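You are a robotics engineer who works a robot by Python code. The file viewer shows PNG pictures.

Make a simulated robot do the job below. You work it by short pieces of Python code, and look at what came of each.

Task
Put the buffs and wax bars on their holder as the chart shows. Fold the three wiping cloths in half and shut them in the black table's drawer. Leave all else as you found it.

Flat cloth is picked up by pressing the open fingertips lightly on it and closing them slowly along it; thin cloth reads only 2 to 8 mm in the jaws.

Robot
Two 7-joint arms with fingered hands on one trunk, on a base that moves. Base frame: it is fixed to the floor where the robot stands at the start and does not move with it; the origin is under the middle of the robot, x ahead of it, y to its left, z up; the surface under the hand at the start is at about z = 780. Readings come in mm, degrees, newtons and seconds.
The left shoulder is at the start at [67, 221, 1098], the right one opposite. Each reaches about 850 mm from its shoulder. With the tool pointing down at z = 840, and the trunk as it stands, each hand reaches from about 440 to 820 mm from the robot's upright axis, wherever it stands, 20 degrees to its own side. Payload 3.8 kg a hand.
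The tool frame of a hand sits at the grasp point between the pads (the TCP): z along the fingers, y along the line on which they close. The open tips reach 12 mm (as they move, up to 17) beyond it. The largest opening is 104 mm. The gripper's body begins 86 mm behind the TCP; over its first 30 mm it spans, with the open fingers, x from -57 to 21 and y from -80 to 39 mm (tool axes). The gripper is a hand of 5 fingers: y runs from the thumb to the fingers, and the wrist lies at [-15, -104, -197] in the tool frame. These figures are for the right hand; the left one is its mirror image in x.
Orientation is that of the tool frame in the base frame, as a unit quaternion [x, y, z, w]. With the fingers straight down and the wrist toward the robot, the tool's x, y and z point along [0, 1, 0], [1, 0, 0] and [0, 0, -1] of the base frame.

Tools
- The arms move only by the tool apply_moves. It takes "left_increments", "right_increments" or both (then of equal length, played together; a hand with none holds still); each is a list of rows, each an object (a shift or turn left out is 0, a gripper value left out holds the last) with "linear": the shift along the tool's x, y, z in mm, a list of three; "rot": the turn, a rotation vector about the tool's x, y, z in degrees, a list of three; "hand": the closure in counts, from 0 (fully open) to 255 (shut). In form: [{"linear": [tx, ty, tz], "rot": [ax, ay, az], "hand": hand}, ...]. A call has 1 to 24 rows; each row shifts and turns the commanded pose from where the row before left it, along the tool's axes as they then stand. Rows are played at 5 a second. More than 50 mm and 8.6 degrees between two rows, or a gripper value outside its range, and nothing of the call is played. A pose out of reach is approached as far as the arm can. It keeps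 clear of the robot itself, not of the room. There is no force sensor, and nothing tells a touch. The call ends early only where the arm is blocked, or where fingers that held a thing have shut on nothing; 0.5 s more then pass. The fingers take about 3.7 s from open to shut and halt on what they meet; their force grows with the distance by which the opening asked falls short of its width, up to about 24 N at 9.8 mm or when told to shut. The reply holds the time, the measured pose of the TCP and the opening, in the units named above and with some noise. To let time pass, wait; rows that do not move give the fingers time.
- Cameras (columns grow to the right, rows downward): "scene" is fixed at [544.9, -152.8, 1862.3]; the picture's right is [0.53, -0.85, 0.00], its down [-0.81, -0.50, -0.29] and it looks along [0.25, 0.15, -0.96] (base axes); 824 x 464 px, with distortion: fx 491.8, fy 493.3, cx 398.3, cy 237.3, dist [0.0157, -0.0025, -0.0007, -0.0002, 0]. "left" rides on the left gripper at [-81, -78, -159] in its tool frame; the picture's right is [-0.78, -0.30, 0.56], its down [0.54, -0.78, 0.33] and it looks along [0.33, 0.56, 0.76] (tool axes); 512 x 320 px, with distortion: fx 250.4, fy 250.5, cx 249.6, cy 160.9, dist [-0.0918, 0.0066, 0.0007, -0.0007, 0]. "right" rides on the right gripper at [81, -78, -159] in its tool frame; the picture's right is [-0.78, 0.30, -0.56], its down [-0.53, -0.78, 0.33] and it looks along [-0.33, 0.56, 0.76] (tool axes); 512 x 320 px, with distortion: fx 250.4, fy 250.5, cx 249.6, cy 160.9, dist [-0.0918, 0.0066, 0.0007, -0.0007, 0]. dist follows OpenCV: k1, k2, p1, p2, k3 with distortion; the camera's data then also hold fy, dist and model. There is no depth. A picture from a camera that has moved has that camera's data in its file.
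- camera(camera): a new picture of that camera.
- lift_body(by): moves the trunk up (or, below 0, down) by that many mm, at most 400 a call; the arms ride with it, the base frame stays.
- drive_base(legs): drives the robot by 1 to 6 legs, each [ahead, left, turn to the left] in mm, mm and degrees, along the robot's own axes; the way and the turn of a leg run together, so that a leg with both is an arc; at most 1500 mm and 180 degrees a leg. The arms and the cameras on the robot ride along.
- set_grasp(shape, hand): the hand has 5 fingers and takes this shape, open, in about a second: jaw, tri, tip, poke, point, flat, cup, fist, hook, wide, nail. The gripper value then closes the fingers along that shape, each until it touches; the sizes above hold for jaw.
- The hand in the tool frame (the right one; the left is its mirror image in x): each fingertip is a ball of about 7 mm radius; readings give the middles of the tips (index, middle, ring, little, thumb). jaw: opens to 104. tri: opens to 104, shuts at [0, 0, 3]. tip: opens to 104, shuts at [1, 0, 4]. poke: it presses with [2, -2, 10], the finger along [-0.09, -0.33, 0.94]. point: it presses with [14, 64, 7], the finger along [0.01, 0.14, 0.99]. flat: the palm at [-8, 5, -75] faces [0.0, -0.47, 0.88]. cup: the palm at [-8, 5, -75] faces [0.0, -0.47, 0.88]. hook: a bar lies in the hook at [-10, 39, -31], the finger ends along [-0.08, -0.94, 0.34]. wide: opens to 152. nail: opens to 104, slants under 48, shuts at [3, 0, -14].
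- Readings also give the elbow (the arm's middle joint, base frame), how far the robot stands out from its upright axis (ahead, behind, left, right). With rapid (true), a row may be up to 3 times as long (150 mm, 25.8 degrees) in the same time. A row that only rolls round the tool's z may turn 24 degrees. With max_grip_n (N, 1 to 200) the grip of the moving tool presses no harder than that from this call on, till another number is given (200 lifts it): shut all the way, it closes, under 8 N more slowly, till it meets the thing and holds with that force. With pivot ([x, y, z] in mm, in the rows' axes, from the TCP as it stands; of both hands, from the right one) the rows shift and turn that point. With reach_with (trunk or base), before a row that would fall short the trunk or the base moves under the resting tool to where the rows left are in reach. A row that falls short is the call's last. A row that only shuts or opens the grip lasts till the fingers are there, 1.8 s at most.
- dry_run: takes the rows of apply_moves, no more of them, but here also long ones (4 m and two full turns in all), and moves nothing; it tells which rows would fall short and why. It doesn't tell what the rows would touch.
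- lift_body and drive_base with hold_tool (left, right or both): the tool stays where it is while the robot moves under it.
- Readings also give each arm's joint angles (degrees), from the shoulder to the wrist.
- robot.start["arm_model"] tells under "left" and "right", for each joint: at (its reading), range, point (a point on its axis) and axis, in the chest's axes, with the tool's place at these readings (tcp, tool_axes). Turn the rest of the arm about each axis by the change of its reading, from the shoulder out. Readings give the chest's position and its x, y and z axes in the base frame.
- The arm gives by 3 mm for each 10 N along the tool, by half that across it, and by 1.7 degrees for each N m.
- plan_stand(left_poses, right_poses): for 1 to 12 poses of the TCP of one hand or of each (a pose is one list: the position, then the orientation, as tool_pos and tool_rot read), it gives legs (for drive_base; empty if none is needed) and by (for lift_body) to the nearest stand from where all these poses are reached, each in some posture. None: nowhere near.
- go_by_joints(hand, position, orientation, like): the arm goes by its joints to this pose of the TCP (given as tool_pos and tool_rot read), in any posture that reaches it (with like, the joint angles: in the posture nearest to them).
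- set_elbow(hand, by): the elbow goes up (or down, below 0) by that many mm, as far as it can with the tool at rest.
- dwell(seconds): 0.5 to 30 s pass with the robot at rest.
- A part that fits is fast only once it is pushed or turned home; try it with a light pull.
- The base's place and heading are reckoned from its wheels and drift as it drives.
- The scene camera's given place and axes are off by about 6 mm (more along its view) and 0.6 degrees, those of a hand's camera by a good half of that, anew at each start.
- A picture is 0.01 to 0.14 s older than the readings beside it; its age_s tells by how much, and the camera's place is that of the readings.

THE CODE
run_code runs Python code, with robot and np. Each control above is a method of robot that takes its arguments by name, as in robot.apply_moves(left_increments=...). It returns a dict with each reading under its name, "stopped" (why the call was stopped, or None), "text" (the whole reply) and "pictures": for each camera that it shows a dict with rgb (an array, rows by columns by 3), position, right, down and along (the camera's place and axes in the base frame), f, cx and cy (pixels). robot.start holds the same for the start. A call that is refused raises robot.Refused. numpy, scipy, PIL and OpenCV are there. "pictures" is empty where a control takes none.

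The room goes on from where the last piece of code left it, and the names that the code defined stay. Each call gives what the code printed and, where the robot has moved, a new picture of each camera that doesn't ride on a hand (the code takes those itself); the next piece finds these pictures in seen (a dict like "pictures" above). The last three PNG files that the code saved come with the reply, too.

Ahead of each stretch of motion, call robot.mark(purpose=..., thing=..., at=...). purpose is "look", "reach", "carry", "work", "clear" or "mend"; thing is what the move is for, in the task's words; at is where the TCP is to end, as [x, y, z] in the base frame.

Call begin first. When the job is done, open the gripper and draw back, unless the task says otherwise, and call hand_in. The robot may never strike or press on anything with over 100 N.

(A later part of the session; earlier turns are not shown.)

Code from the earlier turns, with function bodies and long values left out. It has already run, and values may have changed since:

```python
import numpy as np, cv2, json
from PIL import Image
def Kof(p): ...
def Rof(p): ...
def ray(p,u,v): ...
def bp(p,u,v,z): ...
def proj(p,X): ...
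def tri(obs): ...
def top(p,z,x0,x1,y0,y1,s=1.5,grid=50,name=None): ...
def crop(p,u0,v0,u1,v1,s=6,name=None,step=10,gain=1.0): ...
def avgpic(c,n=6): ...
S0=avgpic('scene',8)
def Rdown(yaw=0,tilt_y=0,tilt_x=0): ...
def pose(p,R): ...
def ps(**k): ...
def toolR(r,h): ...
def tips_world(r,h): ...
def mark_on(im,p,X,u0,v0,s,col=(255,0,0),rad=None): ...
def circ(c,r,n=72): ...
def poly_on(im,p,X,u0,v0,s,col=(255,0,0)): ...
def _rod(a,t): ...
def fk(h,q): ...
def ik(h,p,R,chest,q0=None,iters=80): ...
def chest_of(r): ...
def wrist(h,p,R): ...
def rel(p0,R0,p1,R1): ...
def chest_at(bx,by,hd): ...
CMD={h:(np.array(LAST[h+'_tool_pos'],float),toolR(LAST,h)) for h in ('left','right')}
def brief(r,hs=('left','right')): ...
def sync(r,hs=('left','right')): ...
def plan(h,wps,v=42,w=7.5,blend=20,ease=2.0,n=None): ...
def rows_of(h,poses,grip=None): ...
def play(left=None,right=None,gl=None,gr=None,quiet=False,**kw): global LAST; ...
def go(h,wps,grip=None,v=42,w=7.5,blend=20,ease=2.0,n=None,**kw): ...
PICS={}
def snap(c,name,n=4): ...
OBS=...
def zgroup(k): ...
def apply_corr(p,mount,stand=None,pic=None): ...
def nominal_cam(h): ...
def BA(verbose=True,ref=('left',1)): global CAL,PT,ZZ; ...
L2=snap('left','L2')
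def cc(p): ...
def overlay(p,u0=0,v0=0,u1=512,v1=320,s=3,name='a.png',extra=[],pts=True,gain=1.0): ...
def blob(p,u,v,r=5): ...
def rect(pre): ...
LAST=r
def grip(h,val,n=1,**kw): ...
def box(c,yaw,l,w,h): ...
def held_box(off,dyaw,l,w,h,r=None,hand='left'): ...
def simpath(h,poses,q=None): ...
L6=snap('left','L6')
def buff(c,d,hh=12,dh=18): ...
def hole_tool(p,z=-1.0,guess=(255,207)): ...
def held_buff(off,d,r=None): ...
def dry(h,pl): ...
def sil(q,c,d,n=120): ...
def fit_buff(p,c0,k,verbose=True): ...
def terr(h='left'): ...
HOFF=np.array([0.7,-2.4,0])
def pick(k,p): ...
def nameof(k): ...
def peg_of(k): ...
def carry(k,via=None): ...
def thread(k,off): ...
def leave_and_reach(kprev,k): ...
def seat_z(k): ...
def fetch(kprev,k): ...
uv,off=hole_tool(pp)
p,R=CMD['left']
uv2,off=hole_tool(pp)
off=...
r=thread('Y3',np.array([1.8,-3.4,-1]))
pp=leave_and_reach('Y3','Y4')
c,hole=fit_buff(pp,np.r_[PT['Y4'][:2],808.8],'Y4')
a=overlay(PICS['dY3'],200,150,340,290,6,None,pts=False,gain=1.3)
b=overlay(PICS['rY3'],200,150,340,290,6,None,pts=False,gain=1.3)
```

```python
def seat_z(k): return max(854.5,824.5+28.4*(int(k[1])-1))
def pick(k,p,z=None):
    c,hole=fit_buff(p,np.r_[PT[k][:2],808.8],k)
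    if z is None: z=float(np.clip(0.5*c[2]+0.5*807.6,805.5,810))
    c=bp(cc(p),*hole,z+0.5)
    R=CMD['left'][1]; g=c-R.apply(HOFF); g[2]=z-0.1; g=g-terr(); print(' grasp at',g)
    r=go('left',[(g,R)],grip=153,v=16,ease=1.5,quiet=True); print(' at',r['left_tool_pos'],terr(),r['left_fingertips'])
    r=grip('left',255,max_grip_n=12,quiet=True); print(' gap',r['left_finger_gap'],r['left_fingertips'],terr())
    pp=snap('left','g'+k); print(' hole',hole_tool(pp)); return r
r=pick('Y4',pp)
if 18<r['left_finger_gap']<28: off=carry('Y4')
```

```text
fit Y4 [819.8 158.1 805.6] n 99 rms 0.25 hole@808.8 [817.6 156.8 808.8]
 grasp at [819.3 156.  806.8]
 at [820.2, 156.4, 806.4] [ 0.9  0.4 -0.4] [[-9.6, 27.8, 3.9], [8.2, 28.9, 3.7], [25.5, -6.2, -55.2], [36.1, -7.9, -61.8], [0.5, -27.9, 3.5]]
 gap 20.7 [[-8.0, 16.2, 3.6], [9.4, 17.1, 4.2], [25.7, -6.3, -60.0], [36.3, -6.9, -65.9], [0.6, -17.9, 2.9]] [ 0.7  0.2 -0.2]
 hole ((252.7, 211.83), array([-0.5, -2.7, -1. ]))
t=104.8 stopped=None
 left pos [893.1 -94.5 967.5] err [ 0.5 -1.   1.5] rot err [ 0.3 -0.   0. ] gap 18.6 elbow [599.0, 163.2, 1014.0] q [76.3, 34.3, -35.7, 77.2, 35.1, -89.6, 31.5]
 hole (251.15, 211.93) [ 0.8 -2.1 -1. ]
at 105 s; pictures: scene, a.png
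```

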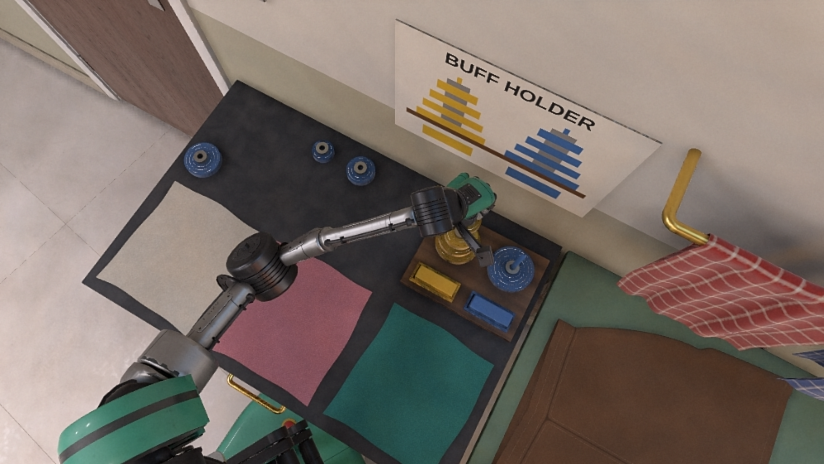

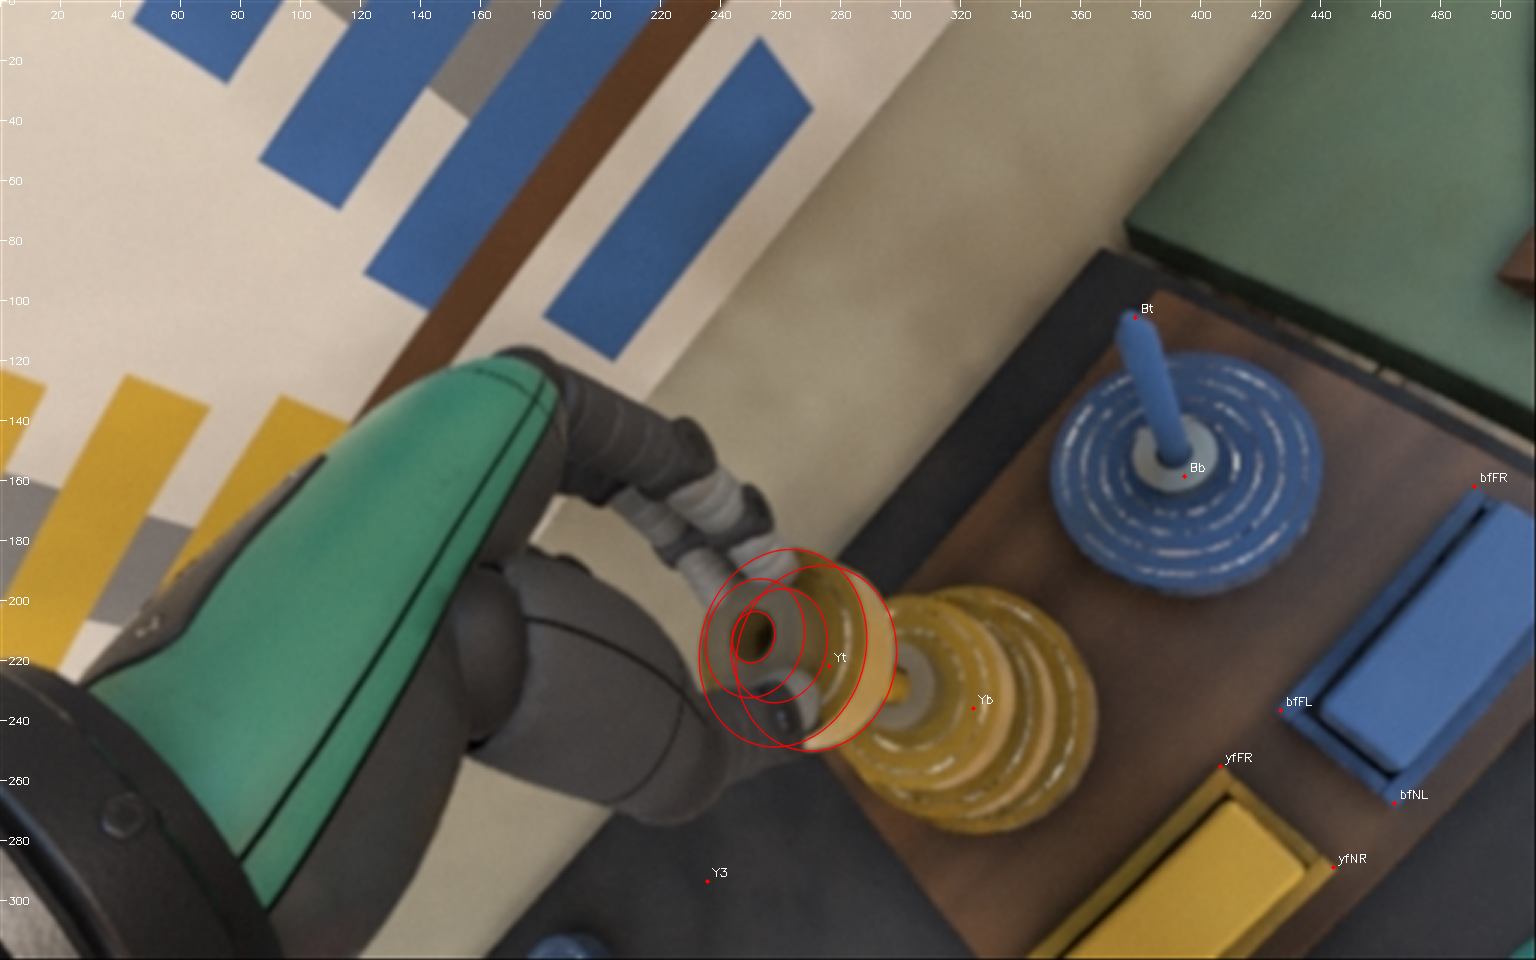

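```python
def seat_z(k): return max(854.5,823.8+28.3*(int(k[1])-1))
r=thread('Y4',off)
```

```text
t=106.4 stopped=None
 left pos [892.5 -93.  910.6] err [ 0.8 -0.8  1.9] rot err [ 0.4 -0.1  0. ] gap 18.5 elbow [589.0, 173.9, 987.1] q [69.3, 35.5, -35.9, 79.1, 33.4, -84.1, 33.3]
[[-9.4, 14.4, 3.8], [8.0, 17.6, 4.4], [25.4, -4.6, -65.4], [37.0, -4.3, -70.4], [0.6, -17.9, 2.9]]
at 106 s; pictures: scene, a.png
```

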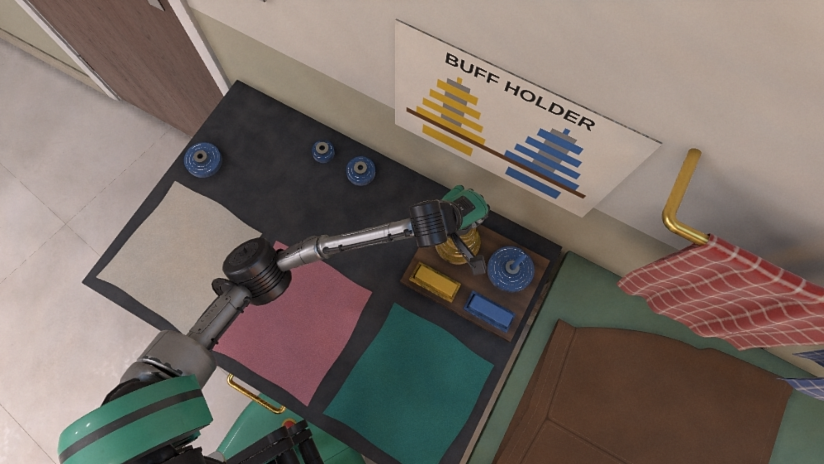

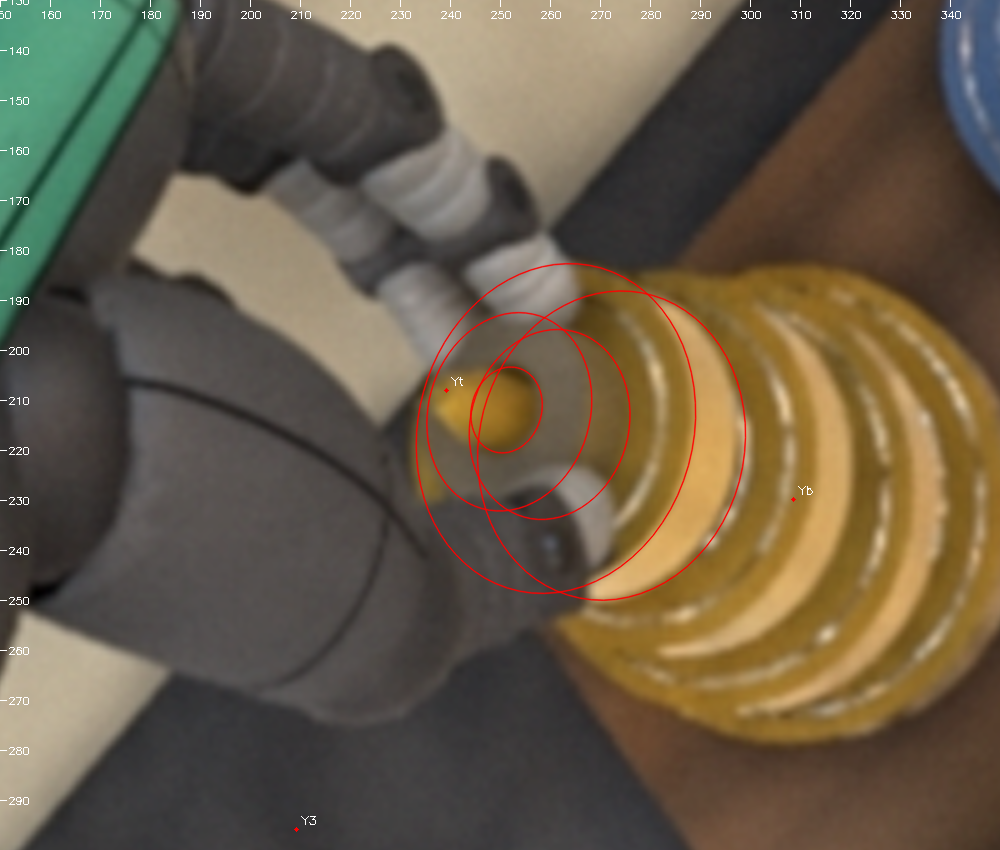

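```python
def fetch(kprev,k):
    pp=leave_and_reach(kprev,k)
    if pp is None: return None
    c,hole=fit_buff(pp,np.r_[PT[k][:2],808.8],k,False)
    if np.linalg.norm(c-np.r_[PT[k][:2],808])>7 or LAST['left_elbow'][2]<880: print('check',c); return None
    r=pick(k,pp)
    if 18<r['left_finger_gap']<28: return carry(k)
off=fetch('Y4','B2')
```

```text
t=112.9 stopped=None
 left pos [746.4 520.2 838.8] err [ 0.6 -0.6 -1.2] rot err [-0.3  0.  -0. ] gap 46.3 elbow [361.1, 377.1, 921.3] q [-14.8, 43.9, 69.0, 89.1, 44.2, -77.4, 0.4]
 fit B2 [743.7 521.3 808.7] n 83 rms 0.84 hole@808.8 [743.5 521.  808.8]
 grasp at [745.4 521.9 809.3]
 at [746.2, 520.9, 808.3] [ 0.8 -1.  -1. ] [[-9.3, 28.1, 4.3], [9.0, 27.8, 4.1], [24.4, -6.8, -55.4], [36.6, -7.9, -60.7], [0.1, -29.4, 3.3]]
 gap 20.9 [[-8.8, 17.4, 3.6], [8.0, 17.3, 3.8], [25.6, -7.1, -60.6], [36.3, -6.9, -66.1], [0.9, -20.1, 2.6]] [ 0.7  0.2 -0.8]
 hole ((252.4, 210.87), array([-0.5, -1.9, -1. ]))
t=122.2 stopped=None
 left pos [ 900.4 -226.5  966.4] err [ 0.2 -1.4  0.4] rot err [ 0.2 -0.1  0.1] gap 20.4 elbow [594.0, 52.8, 1056.0] q [89.0, 14.1, -41.8, 48.9, 33.3, -78.7, 23.1]
 hole (253.34, 210.92) [-1.2 -2.3 -1. ]
at 122 s; pictures: scene, b.png, a.png
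```

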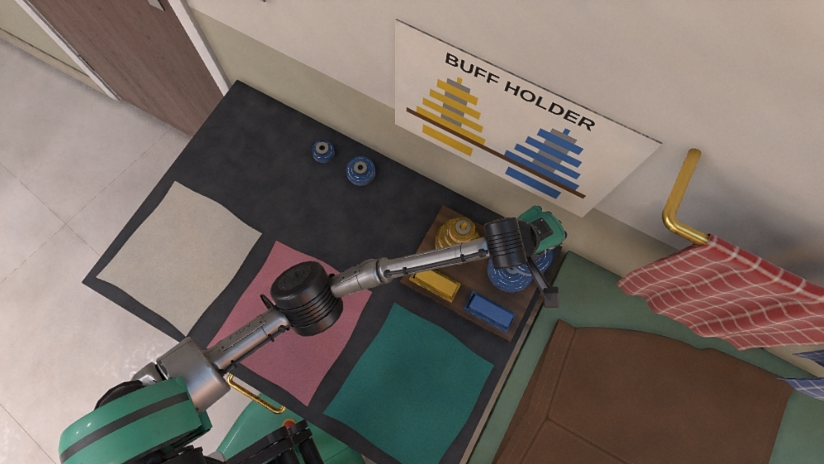

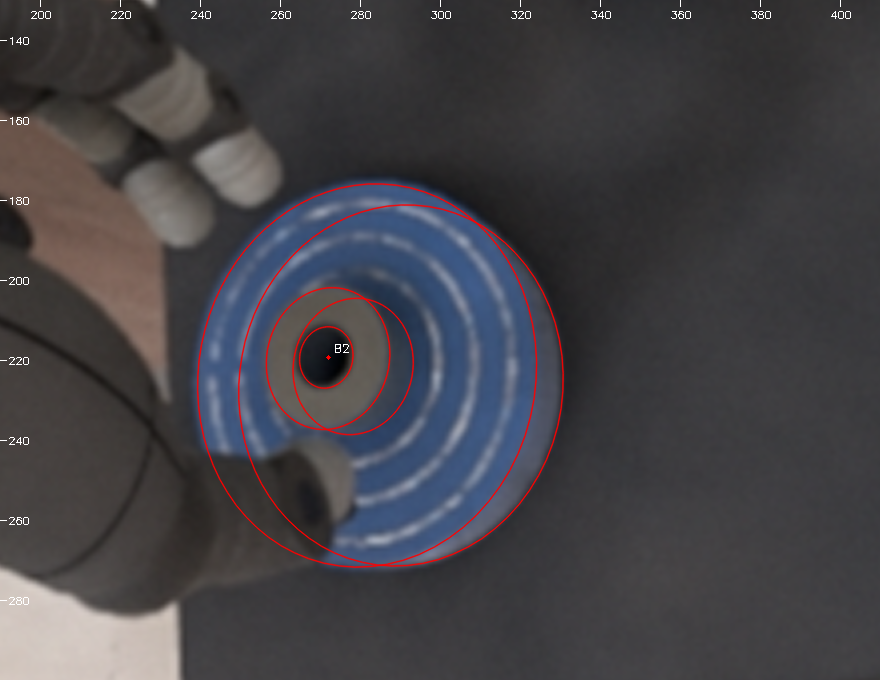

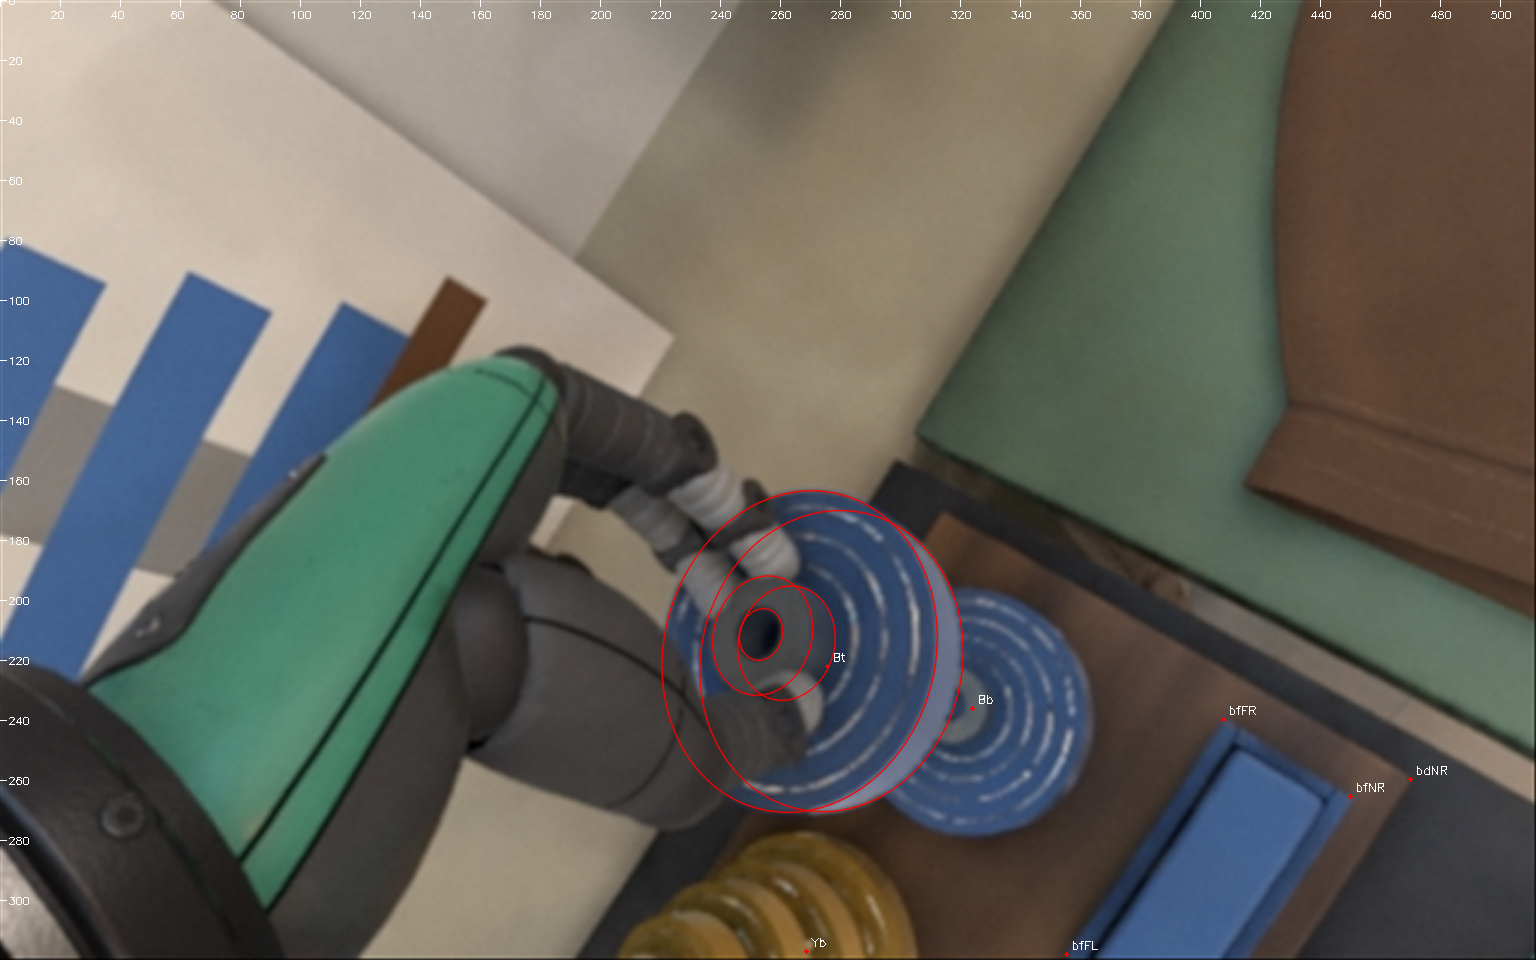

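```python
r=thread('B2',off+[0,0.5,0])
```

```text
t=124.9 stopped=None
 left pos [ 901.6 -222.3  855.1] err [ 1.3 -0.8  0.6] rot err [ 0.4 -0.2  0.1] gap 20.4 elbow [586.0, 67.9, 1004.9] q [78.3, 16.2, -45.0, 50.8, 31.9, -68.4, 26.3]
[[-9.5, 17.0, 3.6], [8.6, 16.3, 4.1], [25.9, -4.0, -65.8], [37.2, -5.7, -71.1], [-0.6, -20.4, 3.5]]
at 125 s; pictures: scene, a.png
```

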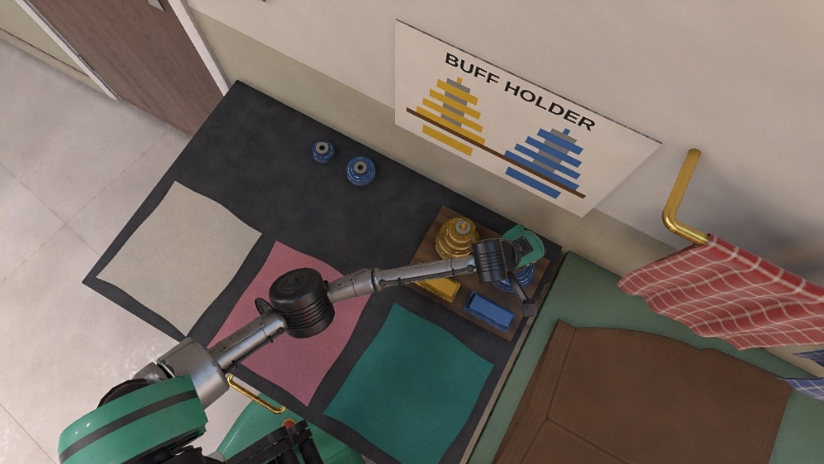

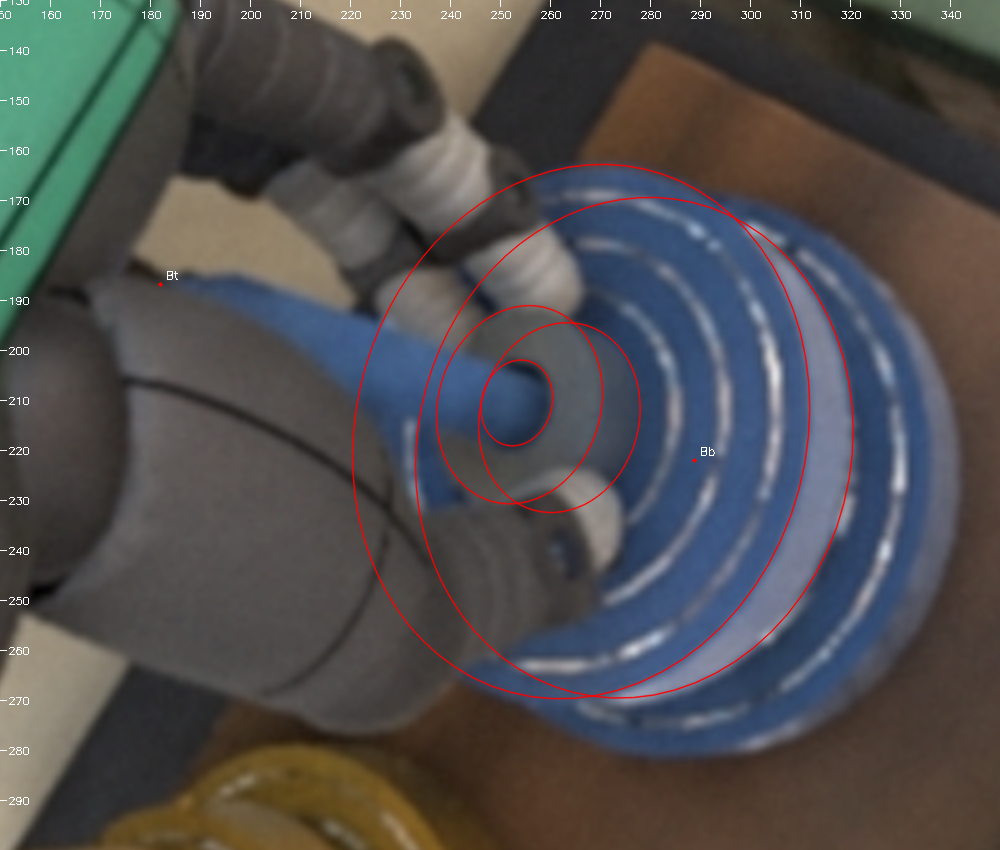

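```python
off=fetch('B2','B3')
```

```text
t=130.1 stopped=None
 left pos [925.8 187.6 841.2] err [ 1.3 -1.   1.2] rot err [-0.1 -0.1 -0.3] gap 46.6 elbow [519.9, 336.9, 1003.0] q [40.0, 66.8, -18.3, 80.5, 53.3, -63.8, 24.4]
 fit B3 [923.1 193.  805.5] n 90 rms 1.04 hole@808.8 [921.6 191.4 808.8]
 grasp at [923.4 192.3 805.3]
 at [924.7, 191.9, 806.0] [ 1.3 -0.4  0.7] [[-9.1, 28.3, 4.1], [9.3, 27.9, 3.9], [25.7, -7.6, -54.9], [35.6, -7.6, -60.8], [-0.8, -29.1, 2.9]]
 gap 21.0 [[-7.9, 13.7, 3.3], [8.2, 17.1, 3.8], [24.6, -6.6, -60.1], [36.2, -8.1, -65.7], [-0.2, -20.1, 3.1]] [ 1.2 -0.4  0.7]
 hole ((251.27, 212.04), array([ 0.7, -2.2, -1. ]))
t=136.8 stopped=None
 left pos [ 901.3 -226.2  966.8] err [ 1.1 -1.1  0.8] rot err [-0.2  0.  -0. ] gap 20.2 elbow [594.0, 54.0, 1056.2] q [88.8, 14.2, -41.5, 48.9, 33.5, -78.4, 22.9]
 hole (251.8, 212.19) [ 0.4 -2.6 -1. ]
at 137 s; pictures: scene, b.png, a.png
```

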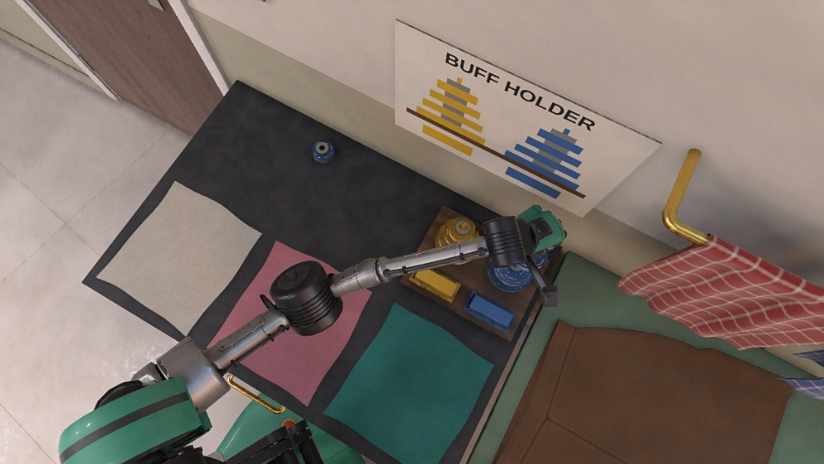

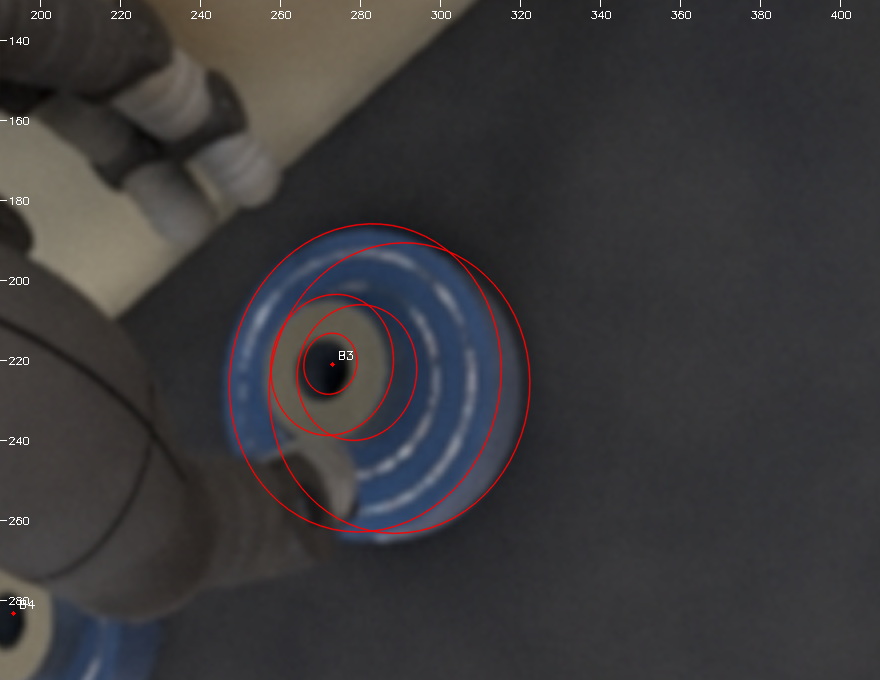

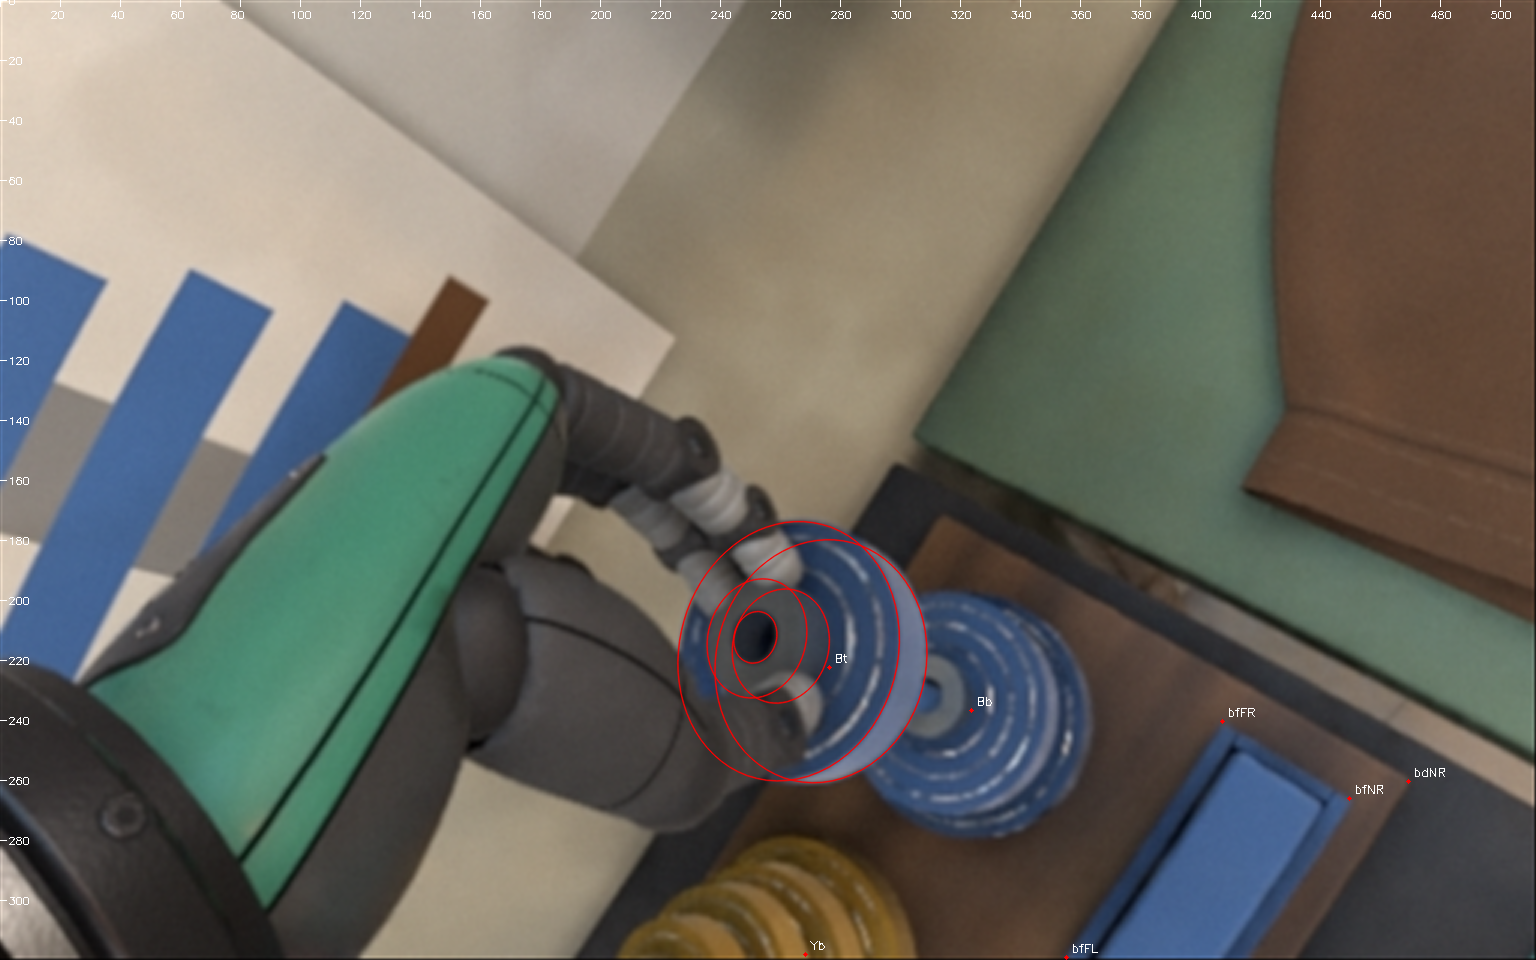

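```python
r=thread('B3',off+[0,0.5,0])
```

```text
t=139.0 stopped=None
 left pos [ 901.1 -223.5  881.6] err [ 1.9 -0.2  1.2] rot err [ 0.  -0.3 -0. ] gap 19.7 elbow [588.9, 68.0, 1013.9] q [80.3, 16.4, -44.3, 51.7, 32.6, -71.0, 25.8]
[[-8.4, 15.3, 4.2], [8.9, 16.6, 4.2], [25.0, -4.1, -67.1], [37.0, -6.3, -69.7], [-1.2, -20.3, 2.5]]
at 139 s; pictures: scene, a.png
```

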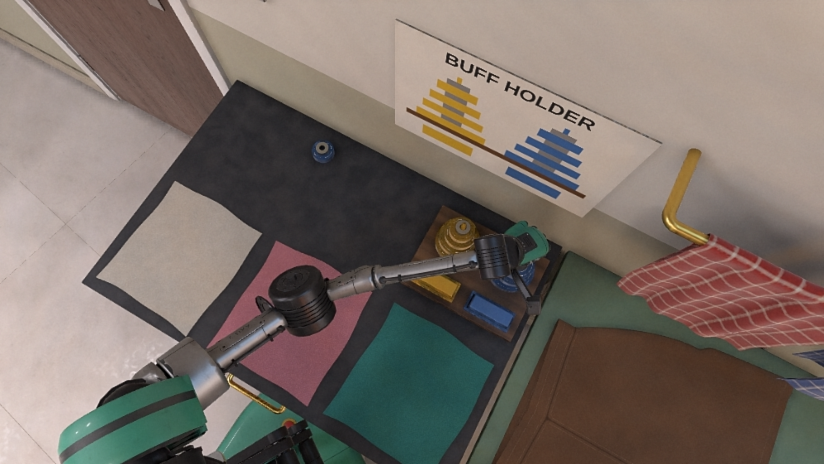

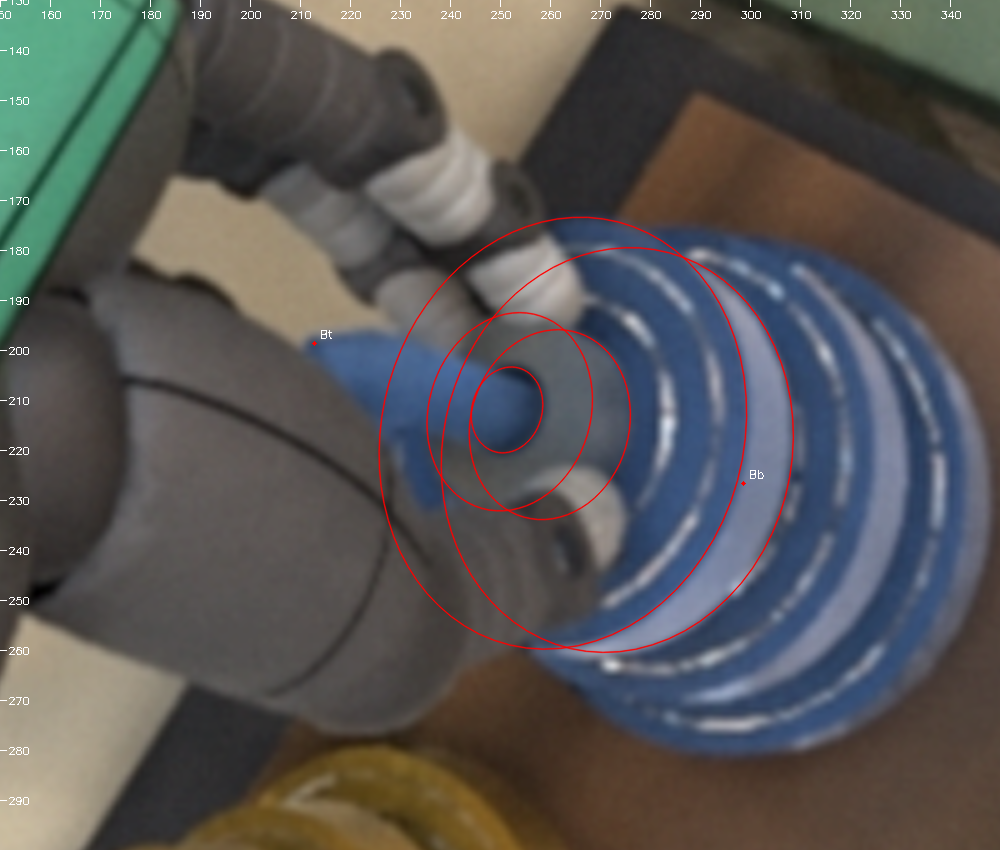

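```python
off=fetch('B3','B4')
```

```text
t=144.6 stopped=None
 left pos [919.2 292.4 840.4] err [ 1.1 -1.1  0.4] rot err [-0.2 -0.  -0.1] gap 45.6 elbow [494.0, 375.0, 1046.0] q [25.1, 79.1, -12.1, 77.1, 62.5, -56.0, 28.9]
 fit B4 [916.6 296.8 806.9] n 98 rms 0.18 hole@808.8 [915.7 295.7 808.8]
 grasp at [917.4 296.8 806.8]
 at [919.2, 296.6, 806.9] [ 1.8 -0.2  0.1] [[-9.8, 27.7, 4.1], [8.8, 27.3, 4.2], [25.0, -7.3, -54.7], [36.3, -7.8, -60.7], [0.6, -28.6, 3.0]]
 gap 26.0 [[-8.7, 17.1, 4.5], [8.9, 20.7, 2.7], [25.5, -7.3, -60.6], [35.7, -8.3, -66.4], [0.2, -19.3, 2.0]] [ 1.5 -0.4  0.4]
 hole ((249.89, 210.37), array([ 1.4, -0.4, -1. ]))
t=151.4 stopped=None
 left pos [ 901.2 -225.5  965.8] err [ 1.  -0.4 -0.2] rot err [-0.1  0.1  0.1] gap 22.4 elbow [595.0, 55.0, 1057.2] q [88.9, 14.5, -42.4, 48.9, 34.2, -78.2, 23.3]
 hole (250.69, 210.91) [ 0.9 -1.2 -1. ]
at 151 s; pictures: scene, b.png, a.png
```

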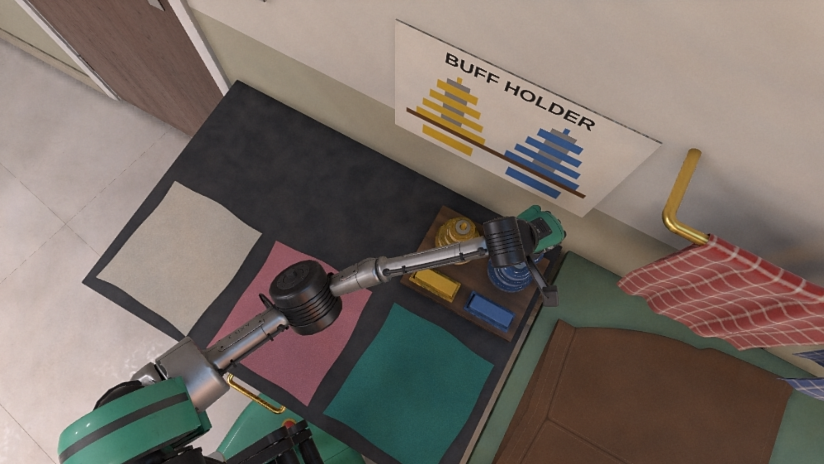

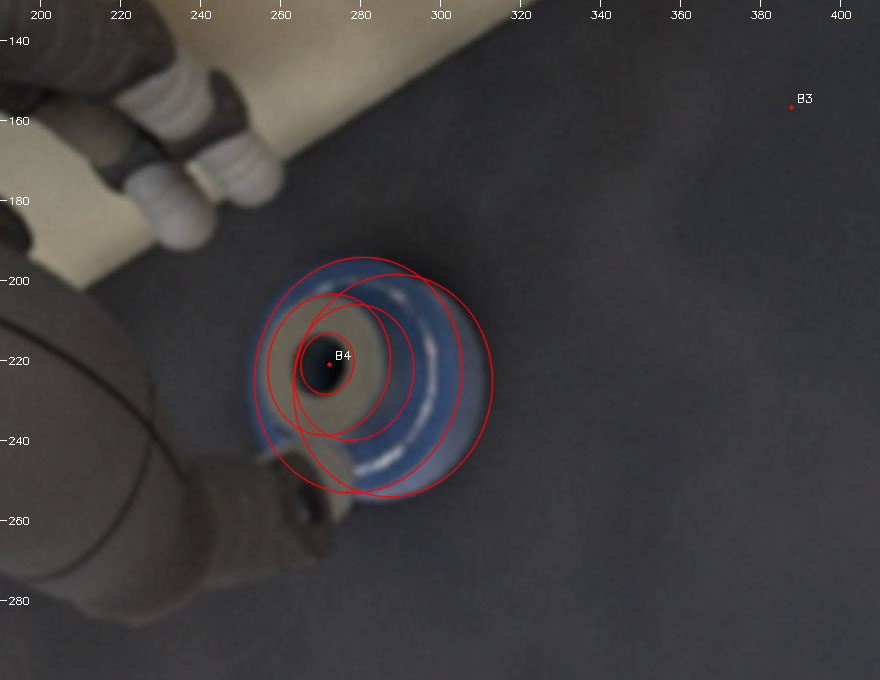

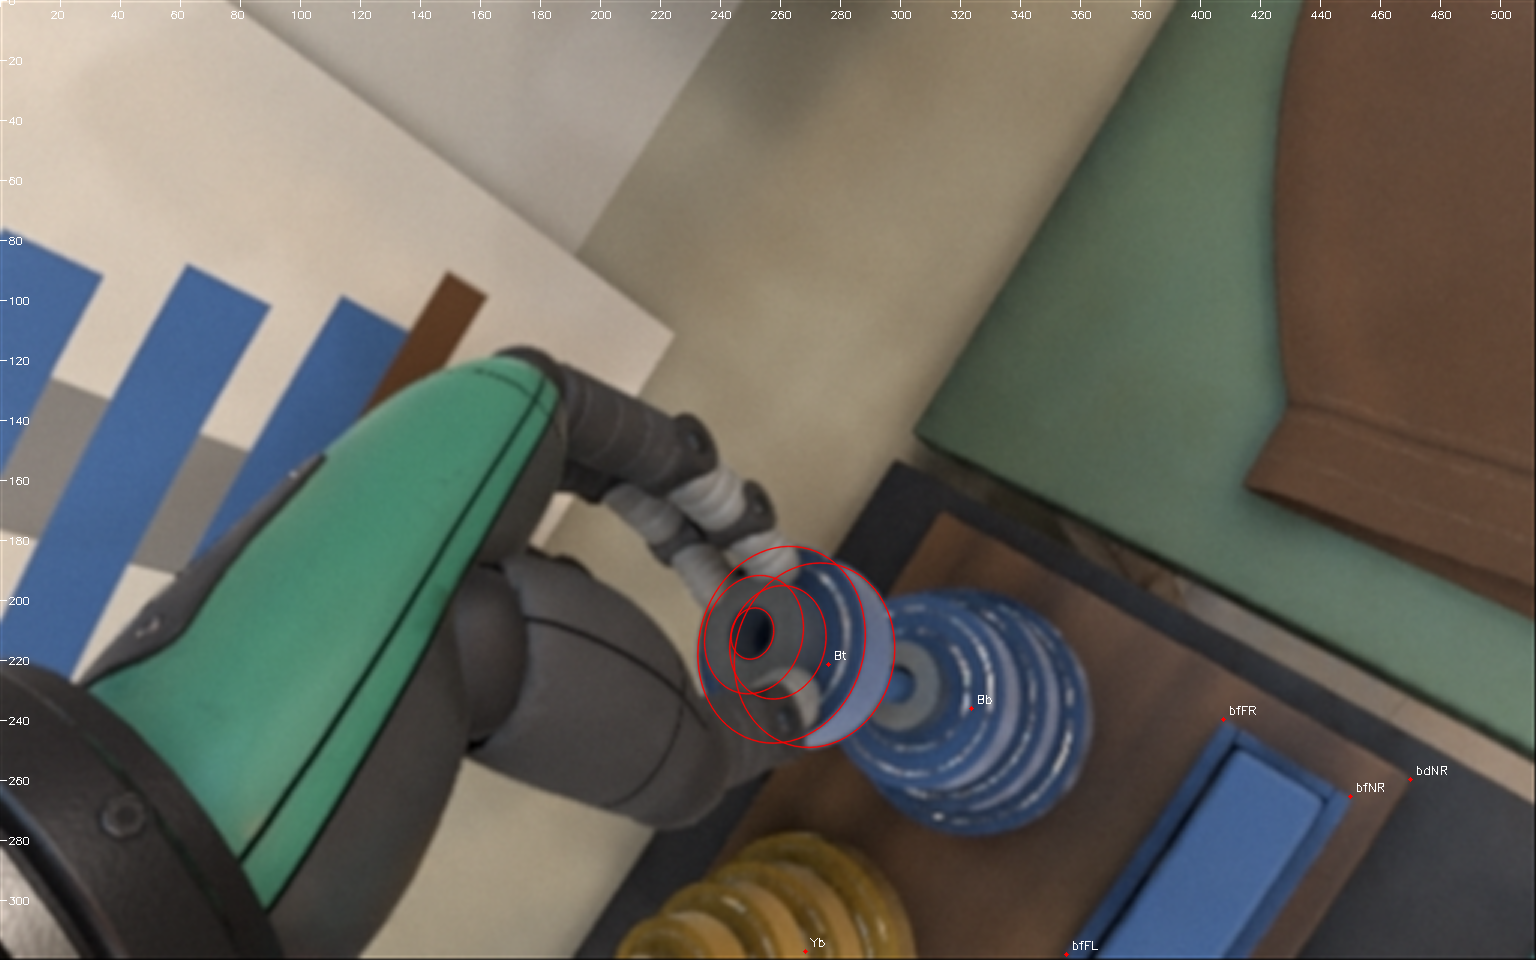

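```python
r=thread('B4',off+[0,0.3,0])
S3=snap('scene','S3'); top(cc(S3),781,300,800,-380,650,1.5,name='b.png')
```

```text
t=153.2 stopped=None
 left pos [ 899.  -223.9  908.4] err [ 1.  -0.2 -0.3] rot err [ 0.2 -0.   0.1] gap 22.5 elbow [591.2, 64.9, 1023.9] q [82.2, 16.0, -42.9, 52.4, 32.4, -74.2, 25.2]
[[-9.3, 15.2, 3.5], [8.7, 18.9, 3.7], [25.5, -5.2, -65.7], [37.4, -4.8, -71.0], [-0.1, -18.9, 3.3]]
at 153 s; pictures: scene, a.png, b.png
```

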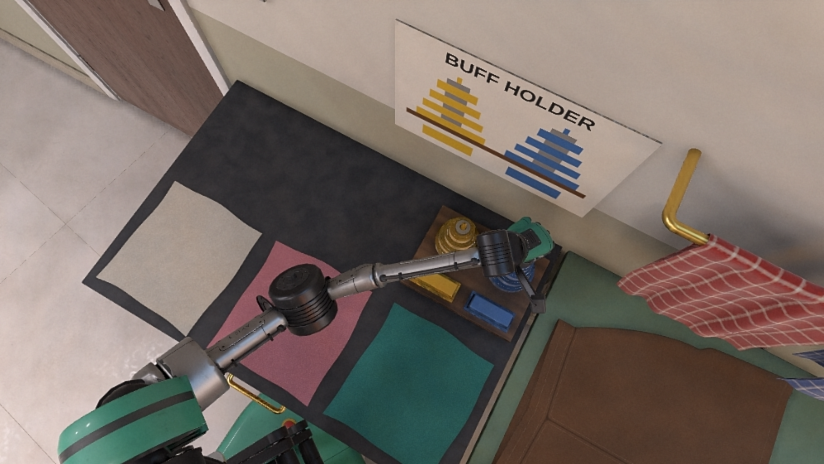

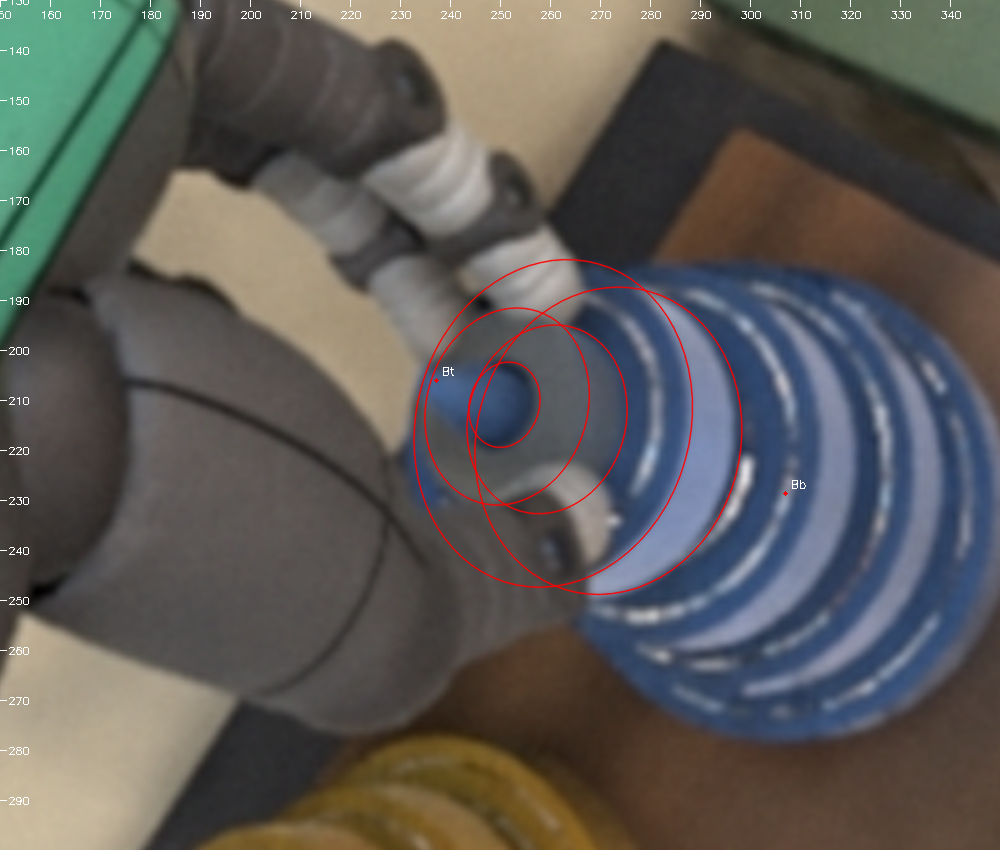

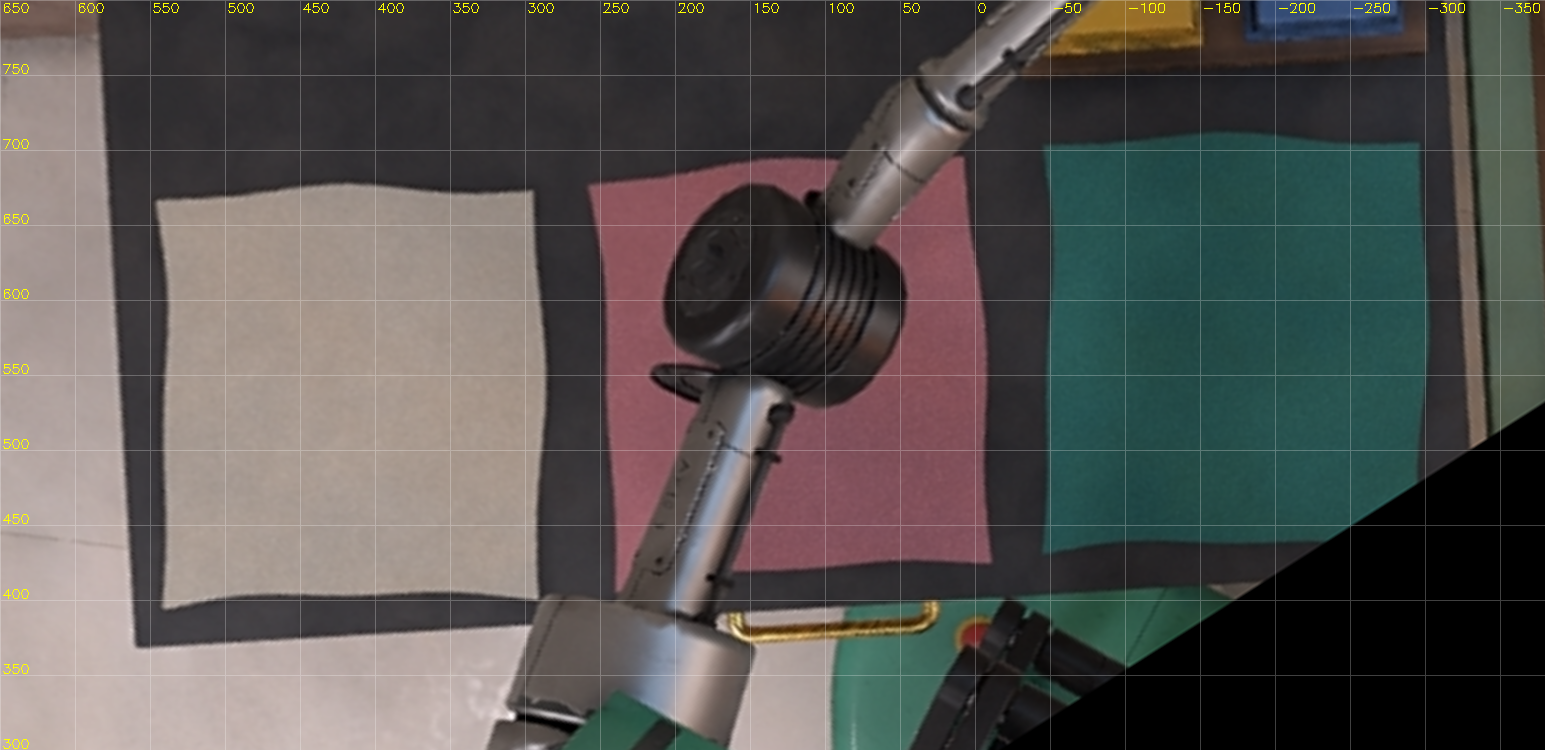

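```python
def stand_of(r):
    x,y,h=LAST['robot x, y, heading']
    if r['legs'] is None: return None
    for a,l,t_ in r['legs']:
        c,s=np.cos(np.radians(h)),np.sin(np.radians(h)); x+=c*a-s*l; y+=s*a+c*l; h+=t_
    return round(x),round(y),round(h),r['by']
for x,y in ((100,115),(0,115),(-100,115),(200,0),(530,420),(530,125),(560,-170),(300,420),(400,600)):
    try:
        r=robot.plan_stand(left_poses=[pose([x,y+100,800],Rdown(-10)),pose([x+180,y+100,800],Rdown(-10))],right_poses=[pose([x,y-100,800],Rdown(16)),pose([x+180,y-100,800],Rdown(16))])
        print((x,y),stand_of(r))
    except Exception as e: print((x,y),e)
crop(S0,115,436,175,464,20,'a.png'); 
print(bp(cc(S0),135,456,0),bp(cc(S0),153,462,0))
```

```text
(100, 115) (-88, -138, -14, 100.0)
(0, 115) (-212, 103, -29, 200.0)
(-100, 115) (-23, -174, 1, 100.0)
(200, 0) (-15, -7, -29, 200.0)
(530, 420) (130, 256, 1, 0.0)
(530, 125) (87, 22, 1, 0.0)
(560, -170) (152, -14, -14, 0.0)
(300, 420) (94, 190, -29, 100.0)
(400, 600) (36, 394, 1, 0.0)
[-113.9  492.7    0. ] [-95.4 428.1   0. ]
at 153 s; pictures: scene, a.png
```

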